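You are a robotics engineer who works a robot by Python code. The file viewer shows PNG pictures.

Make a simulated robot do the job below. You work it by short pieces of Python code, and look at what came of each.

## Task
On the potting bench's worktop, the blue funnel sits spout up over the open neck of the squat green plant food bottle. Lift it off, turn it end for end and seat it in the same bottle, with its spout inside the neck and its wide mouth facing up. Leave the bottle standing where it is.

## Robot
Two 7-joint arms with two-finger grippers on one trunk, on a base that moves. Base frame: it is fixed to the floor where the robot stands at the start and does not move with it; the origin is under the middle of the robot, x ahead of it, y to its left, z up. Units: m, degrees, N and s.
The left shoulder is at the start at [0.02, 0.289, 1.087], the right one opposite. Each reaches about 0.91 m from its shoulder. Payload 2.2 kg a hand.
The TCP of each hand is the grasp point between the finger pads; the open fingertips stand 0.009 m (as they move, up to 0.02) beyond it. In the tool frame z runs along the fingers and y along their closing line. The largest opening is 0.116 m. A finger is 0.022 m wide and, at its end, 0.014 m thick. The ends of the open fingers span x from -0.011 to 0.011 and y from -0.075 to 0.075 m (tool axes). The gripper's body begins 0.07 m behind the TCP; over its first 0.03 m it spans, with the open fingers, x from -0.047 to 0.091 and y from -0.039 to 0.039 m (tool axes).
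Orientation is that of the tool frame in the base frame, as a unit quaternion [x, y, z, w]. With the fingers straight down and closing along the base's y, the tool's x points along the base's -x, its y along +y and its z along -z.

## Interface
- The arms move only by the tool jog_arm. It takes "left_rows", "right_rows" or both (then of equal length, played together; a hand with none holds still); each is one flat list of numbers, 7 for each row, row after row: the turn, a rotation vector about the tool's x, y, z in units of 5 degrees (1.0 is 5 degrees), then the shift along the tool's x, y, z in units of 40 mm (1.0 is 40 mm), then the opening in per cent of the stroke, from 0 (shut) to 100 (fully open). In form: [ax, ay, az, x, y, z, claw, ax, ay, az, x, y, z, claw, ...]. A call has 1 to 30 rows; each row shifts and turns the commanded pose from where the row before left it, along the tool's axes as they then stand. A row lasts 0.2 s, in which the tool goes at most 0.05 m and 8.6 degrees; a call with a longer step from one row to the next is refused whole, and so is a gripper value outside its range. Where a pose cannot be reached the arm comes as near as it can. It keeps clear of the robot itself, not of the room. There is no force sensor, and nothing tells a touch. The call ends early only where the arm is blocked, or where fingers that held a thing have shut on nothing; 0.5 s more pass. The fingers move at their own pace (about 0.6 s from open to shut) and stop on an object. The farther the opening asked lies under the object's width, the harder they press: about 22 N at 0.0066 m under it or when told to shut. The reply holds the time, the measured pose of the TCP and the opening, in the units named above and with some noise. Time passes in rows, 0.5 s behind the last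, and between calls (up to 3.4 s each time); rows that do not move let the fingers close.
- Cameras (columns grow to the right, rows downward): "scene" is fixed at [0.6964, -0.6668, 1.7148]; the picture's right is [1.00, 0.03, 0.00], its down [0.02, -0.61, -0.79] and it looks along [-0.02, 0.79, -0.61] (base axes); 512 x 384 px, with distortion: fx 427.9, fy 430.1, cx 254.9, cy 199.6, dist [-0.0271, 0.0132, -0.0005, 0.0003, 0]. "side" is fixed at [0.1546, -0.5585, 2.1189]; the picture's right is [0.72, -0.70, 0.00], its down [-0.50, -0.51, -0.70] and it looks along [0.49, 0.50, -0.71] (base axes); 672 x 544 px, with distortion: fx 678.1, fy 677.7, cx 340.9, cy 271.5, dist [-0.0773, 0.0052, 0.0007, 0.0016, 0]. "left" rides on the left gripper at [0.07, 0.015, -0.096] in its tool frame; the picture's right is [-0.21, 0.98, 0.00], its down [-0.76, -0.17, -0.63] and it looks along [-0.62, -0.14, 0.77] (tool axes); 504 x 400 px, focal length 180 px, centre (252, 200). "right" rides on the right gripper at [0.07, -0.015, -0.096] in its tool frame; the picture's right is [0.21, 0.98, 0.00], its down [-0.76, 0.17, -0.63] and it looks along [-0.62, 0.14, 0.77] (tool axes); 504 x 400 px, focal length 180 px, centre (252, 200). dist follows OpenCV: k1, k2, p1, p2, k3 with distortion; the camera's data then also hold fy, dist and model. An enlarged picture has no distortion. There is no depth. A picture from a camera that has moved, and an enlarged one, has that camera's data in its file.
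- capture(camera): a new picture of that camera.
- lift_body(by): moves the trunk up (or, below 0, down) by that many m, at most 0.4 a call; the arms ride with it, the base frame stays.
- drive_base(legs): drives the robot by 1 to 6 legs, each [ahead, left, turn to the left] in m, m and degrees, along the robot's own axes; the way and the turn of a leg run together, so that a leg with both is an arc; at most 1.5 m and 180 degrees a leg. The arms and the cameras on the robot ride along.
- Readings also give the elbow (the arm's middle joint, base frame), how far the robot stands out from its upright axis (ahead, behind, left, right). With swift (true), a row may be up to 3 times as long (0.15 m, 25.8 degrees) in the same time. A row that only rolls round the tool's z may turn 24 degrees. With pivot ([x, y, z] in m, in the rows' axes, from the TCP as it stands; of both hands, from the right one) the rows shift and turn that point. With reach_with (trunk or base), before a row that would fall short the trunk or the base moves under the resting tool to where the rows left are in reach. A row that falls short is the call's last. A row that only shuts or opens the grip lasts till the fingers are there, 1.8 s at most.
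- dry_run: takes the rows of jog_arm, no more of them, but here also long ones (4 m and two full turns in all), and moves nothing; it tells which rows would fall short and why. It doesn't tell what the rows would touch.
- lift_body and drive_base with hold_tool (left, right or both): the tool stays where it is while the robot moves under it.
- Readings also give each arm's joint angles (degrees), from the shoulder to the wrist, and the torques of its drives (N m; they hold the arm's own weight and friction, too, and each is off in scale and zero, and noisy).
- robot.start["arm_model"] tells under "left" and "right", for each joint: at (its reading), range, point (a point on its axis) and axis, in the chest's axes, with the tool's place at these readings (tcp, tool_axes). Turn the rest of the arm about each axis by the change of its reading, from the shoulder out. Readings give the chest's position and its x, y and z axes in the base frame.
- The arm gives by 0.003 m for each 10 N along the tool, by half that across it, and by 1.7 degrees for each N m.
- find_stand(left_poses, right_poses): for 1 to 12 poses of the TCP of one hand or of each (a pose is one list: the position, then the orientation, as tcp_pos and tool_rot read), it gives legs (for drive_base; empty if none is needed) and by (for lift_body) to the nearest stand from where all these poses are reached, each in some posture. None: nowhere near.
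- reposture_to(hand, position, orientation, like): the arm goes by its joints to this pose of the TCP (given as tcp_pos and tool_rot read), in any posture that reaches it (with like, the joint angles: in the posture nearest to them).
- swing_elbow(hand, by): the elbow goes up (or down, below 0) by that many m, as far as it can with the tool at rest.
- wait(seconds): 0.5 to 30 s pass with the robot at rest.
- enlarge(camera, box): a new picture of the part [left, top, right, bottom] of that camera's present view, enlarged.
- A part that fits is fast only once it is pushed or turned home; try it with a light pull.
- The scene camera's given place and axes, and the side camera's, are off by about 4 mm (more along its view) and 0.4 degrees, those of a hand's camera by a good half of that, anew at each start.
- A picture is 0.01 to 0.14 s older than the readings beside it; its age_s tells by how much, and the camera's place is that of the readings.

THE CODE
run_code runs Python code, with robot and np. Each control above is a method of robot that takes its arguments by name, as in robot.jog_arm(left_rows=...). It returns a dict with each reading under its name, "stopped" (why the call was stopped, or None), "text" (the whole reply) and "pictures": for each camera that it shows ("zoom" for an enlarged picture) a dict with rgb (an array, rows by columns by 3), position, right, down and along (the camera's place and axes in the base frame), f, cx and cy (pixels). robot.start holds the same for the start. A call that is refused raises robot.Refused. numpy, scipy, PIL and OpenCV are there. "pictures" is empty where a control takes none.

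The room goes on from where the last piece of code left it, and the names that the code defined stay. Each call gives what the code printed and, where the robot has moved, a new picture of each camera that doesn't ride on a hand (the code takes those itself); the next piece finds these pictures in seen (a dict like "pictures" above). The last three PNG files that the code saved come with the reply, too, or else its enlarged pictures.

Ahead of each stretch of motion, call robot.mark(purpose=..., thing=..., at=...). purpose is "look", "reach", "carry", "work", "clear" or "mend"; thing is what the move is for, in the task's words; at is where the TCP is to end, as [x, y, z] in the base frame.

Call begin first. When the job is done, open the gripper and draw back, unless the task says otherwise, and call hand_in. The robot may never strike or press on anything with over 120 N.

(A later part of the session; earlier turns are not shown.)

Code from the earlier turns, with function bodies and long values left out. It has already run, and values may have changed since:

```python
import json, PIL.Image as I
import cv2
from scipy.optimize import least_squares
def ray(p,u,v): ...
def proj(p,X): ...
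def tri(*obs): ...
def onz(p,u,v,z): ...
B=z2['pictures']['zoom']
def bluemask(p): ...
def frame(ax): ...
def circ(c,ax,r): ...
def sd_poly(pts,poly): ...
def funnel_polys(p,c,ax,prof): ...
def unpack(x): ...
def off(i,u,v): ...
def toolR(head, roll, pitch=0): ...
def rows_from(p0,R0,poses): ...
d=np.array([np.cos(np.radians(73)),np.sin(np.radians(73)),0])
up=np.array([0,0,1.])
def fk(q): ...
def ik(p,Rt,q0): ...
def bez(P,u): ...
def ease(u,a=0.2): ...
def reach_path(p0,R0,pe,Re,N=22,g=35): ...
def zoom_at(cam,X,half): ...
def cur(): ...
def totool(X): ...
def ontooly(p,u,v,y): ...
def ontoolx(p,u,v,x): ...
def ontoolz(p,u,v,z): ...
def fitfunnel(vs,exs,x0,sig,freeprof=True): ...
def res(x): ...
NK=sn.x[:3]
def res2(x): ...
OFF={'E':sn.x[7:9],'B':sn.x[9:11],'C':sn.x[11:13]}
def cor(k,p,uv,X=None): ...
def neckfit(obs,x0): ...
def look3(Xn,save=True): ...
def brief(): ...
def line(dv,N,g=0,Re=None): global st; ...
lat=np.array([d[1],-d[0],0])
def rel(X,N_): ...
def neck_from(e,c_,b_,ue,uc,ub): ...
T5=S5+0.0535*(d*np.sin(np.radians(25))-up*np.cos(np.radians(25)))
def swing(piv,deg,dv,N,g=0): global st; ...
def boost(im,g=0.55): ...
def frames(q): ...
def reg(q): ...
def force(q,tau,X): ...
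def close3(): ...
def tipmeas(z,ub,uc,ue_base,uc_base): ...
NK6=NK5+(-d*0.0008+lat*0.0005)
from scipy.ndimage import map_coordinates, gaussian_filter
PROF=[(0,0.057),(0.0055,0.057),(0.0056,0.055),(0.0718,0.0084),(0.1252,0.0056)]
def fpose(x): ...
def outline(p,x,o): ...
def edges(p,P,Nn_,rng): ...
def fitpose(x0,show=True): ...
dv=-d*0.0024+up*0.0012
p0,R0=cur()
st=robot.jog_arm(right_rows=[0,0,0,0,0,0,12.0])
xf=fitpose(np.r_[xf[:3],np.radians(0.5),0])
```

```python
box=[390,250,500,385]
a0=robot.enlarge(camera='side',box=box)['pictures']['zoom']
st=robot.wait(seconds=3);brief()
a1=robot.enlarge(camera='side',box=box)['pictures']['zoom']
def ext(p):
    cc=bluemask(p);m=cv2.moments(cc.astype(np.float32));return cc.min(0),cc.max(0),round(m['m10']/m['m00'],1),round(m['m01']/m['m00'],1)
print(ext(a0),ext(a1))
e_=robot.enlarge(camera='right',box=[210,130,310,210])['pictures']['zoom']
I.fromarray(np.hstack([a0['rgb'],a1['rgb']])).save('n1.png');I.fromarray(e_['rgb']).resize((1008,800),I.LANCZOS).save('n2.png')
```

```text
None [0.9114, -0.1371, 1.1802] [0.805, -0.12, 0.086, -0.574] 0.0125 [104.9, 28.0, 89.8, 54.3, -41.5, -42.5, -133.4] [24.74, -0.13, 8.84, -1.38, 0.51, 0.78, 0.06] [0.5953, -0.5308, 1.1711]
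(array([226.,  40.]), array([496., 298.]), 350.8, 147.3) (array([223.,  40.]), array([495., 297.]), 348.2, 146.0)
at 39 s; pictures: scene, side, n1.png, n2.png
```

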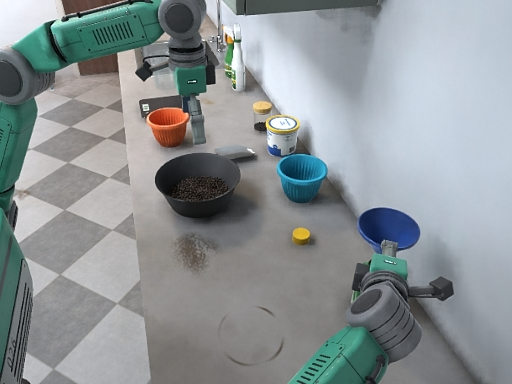

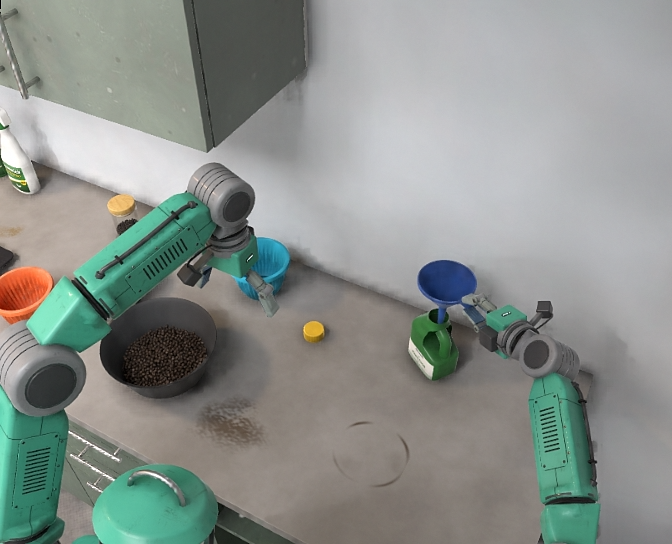

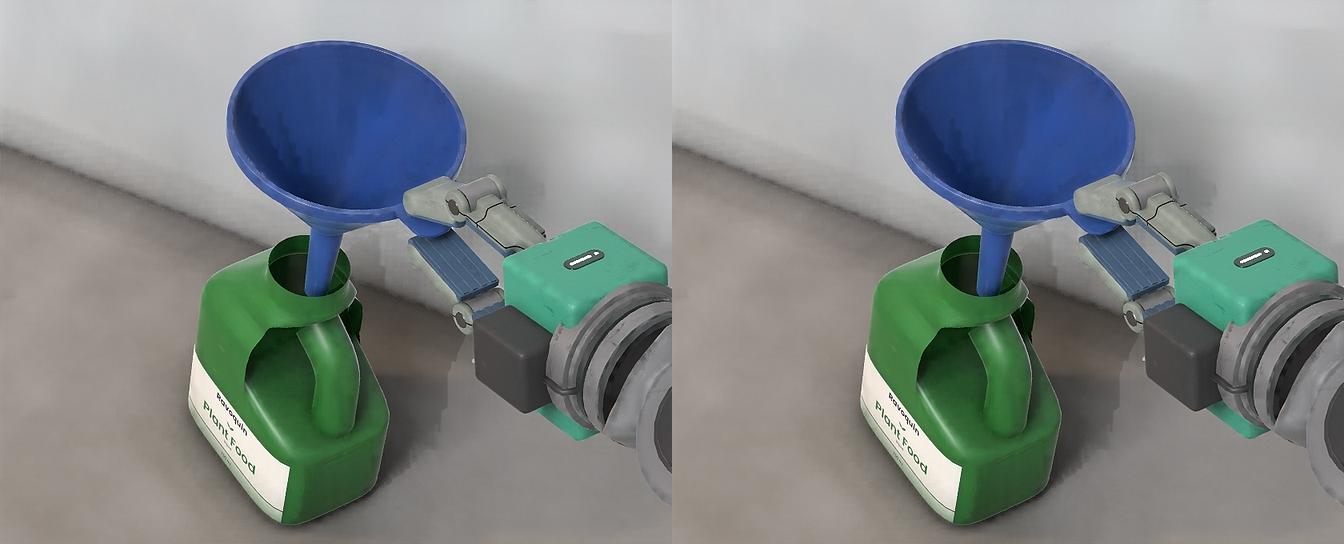

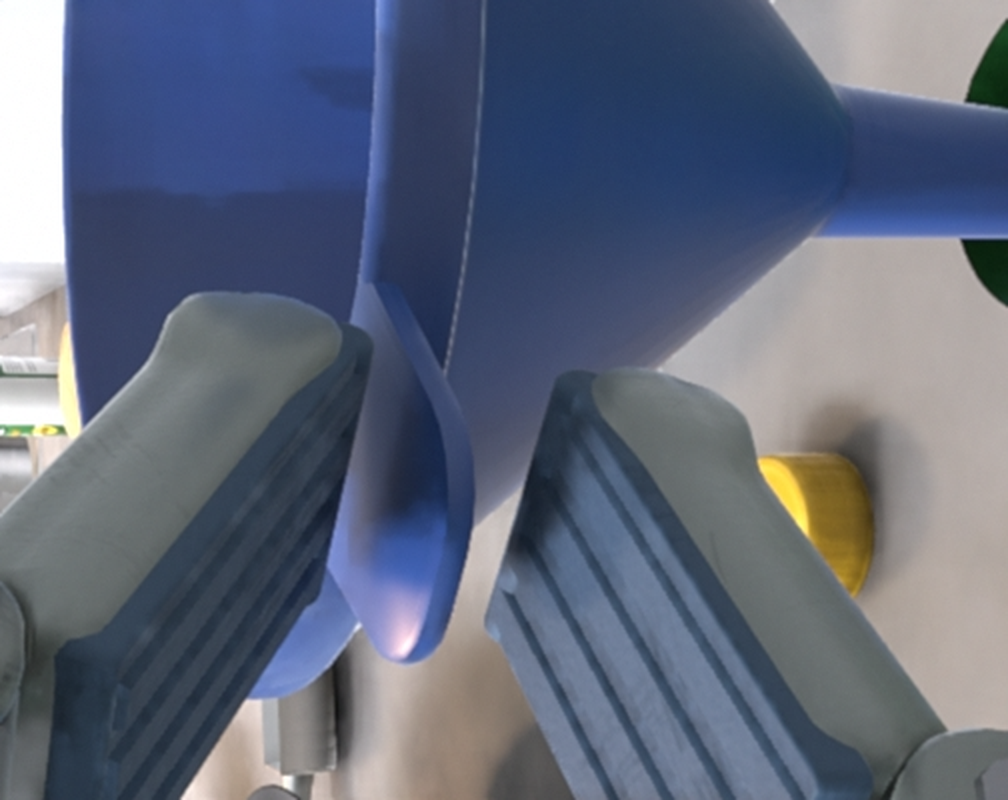

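```python
for s_ in (1.0,2.0):
    st=robot.wait(seconds=s_)
    a2=robot.enlarge(camera='side',box=box)['pictures']['zoom'];print(st['time'],ext(a2))
xf=fitpose(np.r_[xf[:3],np.radians(0.5),0])
```

```text
40.3 (array([223.,  40.]), array([496., 297.]), 348.1, 145.9)
42.3 (array([223.,  40.]), array([495., 297.]), 348.2, 145.9)
tip [-9.6643  1.6197 -9.5189] lean to tab 0.5017681244408084 lean to wall -0.5553254074736237 offs [-2.9076  2.1725 -3.0539  0.6451  1.8355 -0.1696 -3.8636 -3.3746] [143, 291, 146, 168] 0.33103042226579227
at 42 s; pictures: scene, side, fit.png
```

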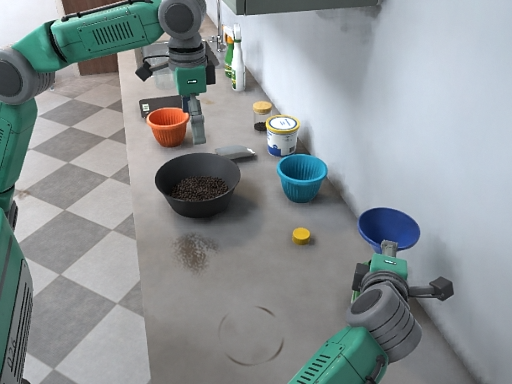

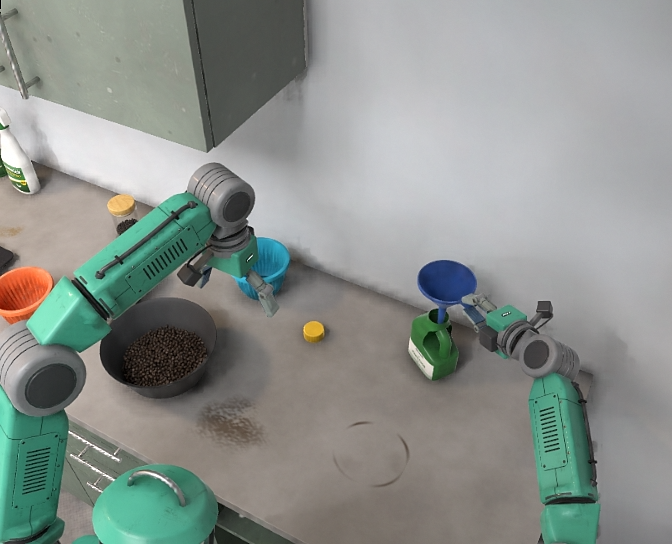

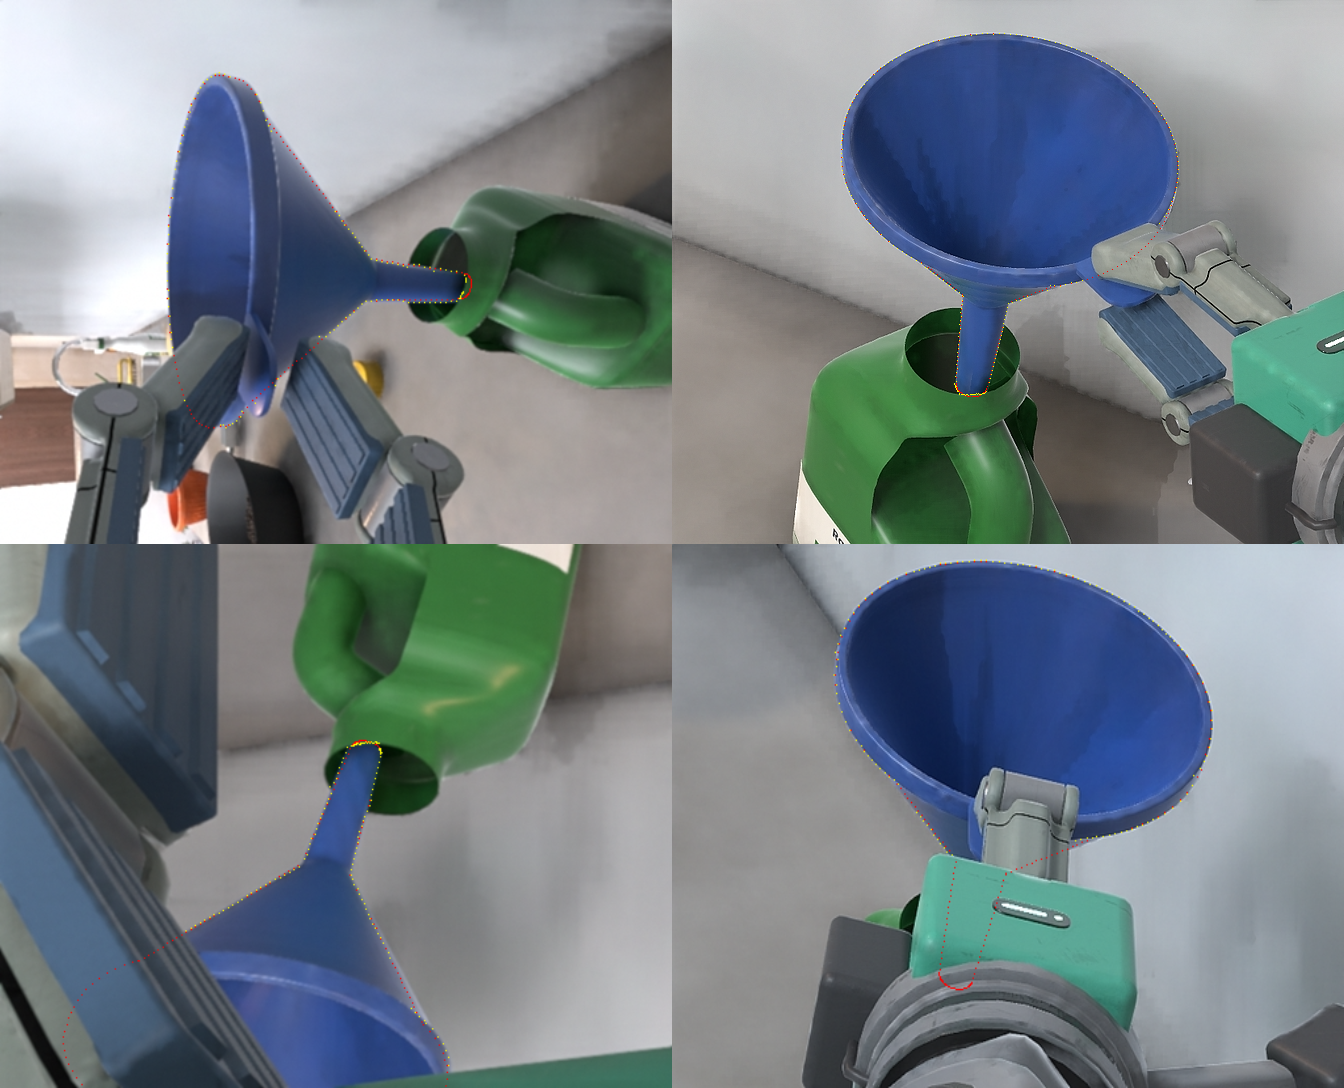

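```python
p0,R0=cur()
Pe=p0-d*0.12-lat*0.03+up*0.01
path=[(p0,R0,30)]+[(bez([p0,p0-d*0.08,Pe],ease(i/8,0.3)),R0,min(100,30+i*12)) for i in range(1,9)]
rows=rows_from(p0,R0,path);rows[:6]=[0.0]*6
dr=robot.dry_run(right_rows=rows)['text'];print(dr)
if 'every row is in reach' in dr:
    robot.mark(purpose="clear",thing="blue funnel",at=[float(v) for v in Pe])
    st=robot.jog_arm(right_rows=rows);brief()
a3=robot.enlarge(camera='side',box=box)['pictures']['zoom'];print(ext(a3))
Bf=robot.enlarge(camera="side",box=[376,270,496,390])['pictures']['zoom']
I.fromarray(np.hstack([B['rgb'],Bf['rgb']])).save('n1.png');I.fromarray(a3['rgb']).save('n2.png')
m=cv2.matchTemplate(Bf['rgb'],B['rgb'][380:490,210:330],cv2.TM_CCOEFF_NORMED);print('label shift px',np.array(cv2.minMaxLoc(m)[3])-[210,380])
ef=zoom_at('right',NK+up*0.01,95);I.fromarray(ef['rgb']).resize((1008,800),I.LANCZOS).save('n3.png')
```

```text
every row is in reach
None [0.849, -0.2441, 1.1904] [0.805, -0.121, 0.086, -0.574] 0.1144 [108.7, 48.8, 88.7, 80.5, -45.8, -40.2, -125.2] [20.26, -1.53, 10.65, -1.37, 0.4, 0.86, 0.1] [0.5554, -0.6626, 1.1726]
(array([223.,  40.]), array([463., 295.]), 343.6, 139.7)
label shift px [3 4]
at 45 s; pictures: scene, side, n1.png, n2.png, n3.png
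```

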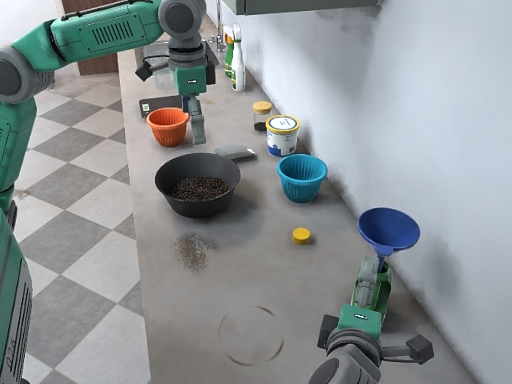

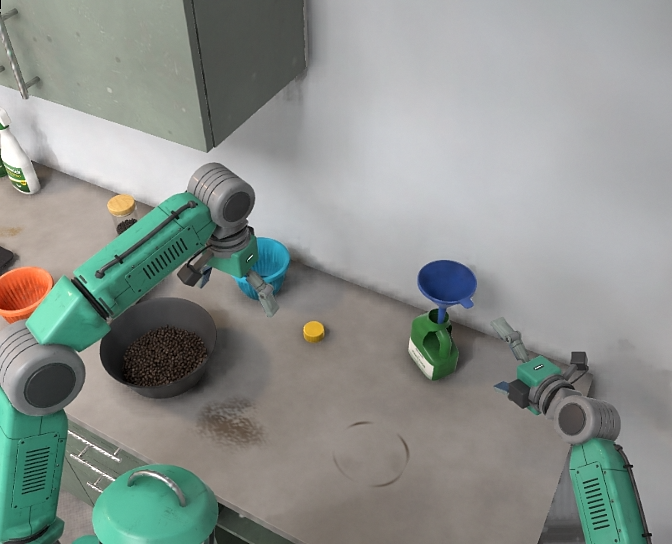

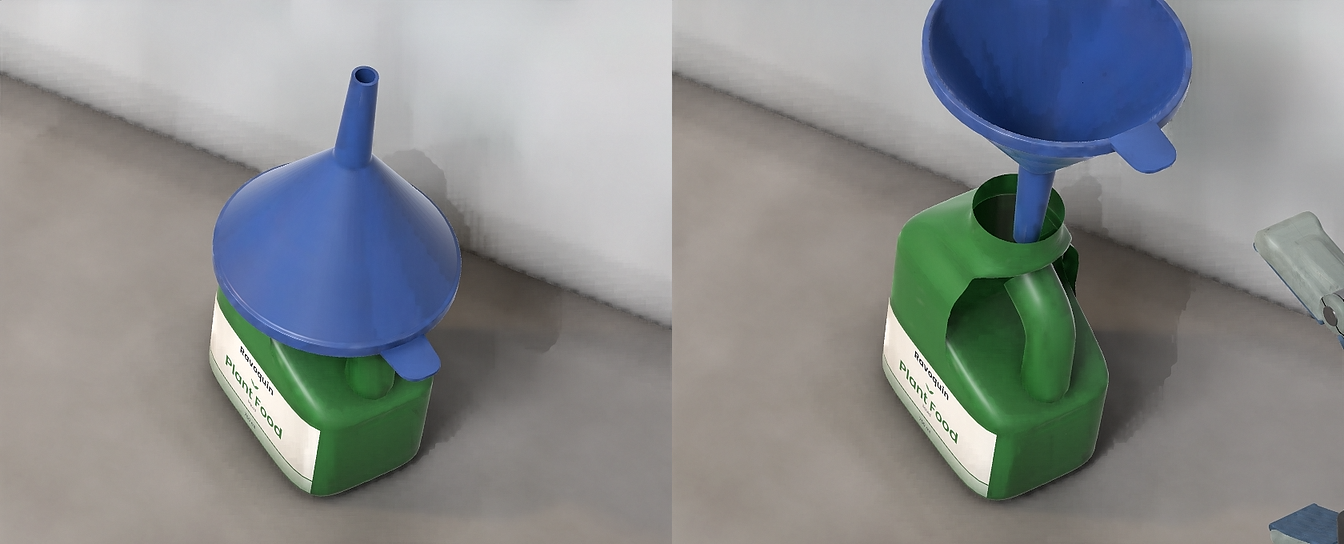

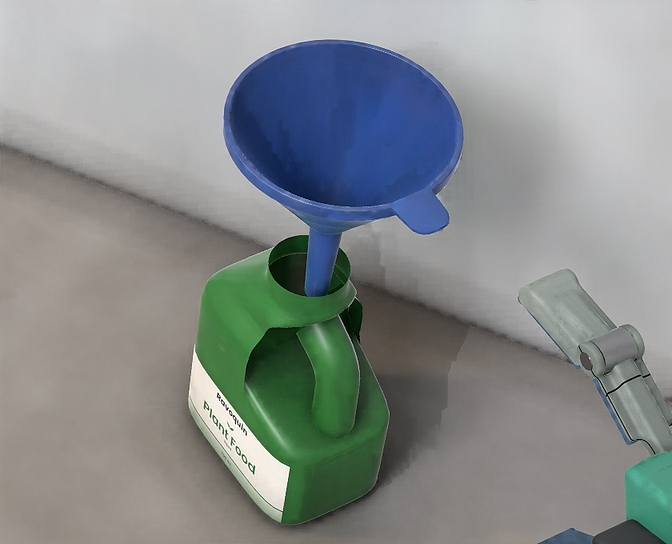

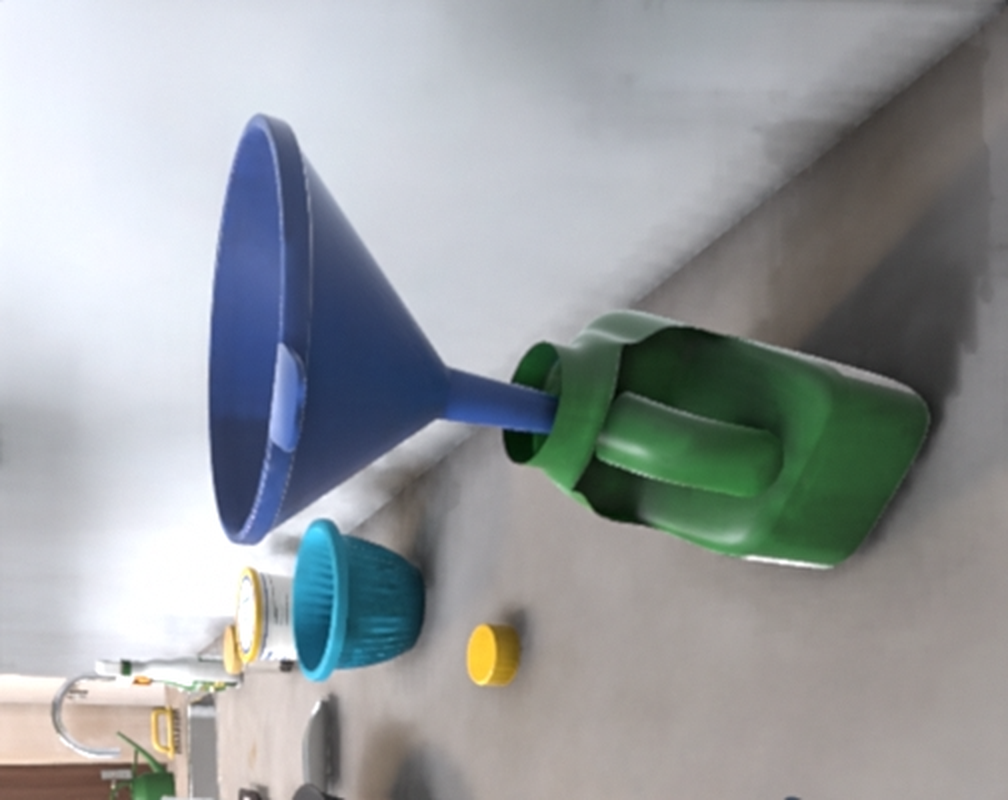

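Request:
hand_in()

```text
Handed in.
```

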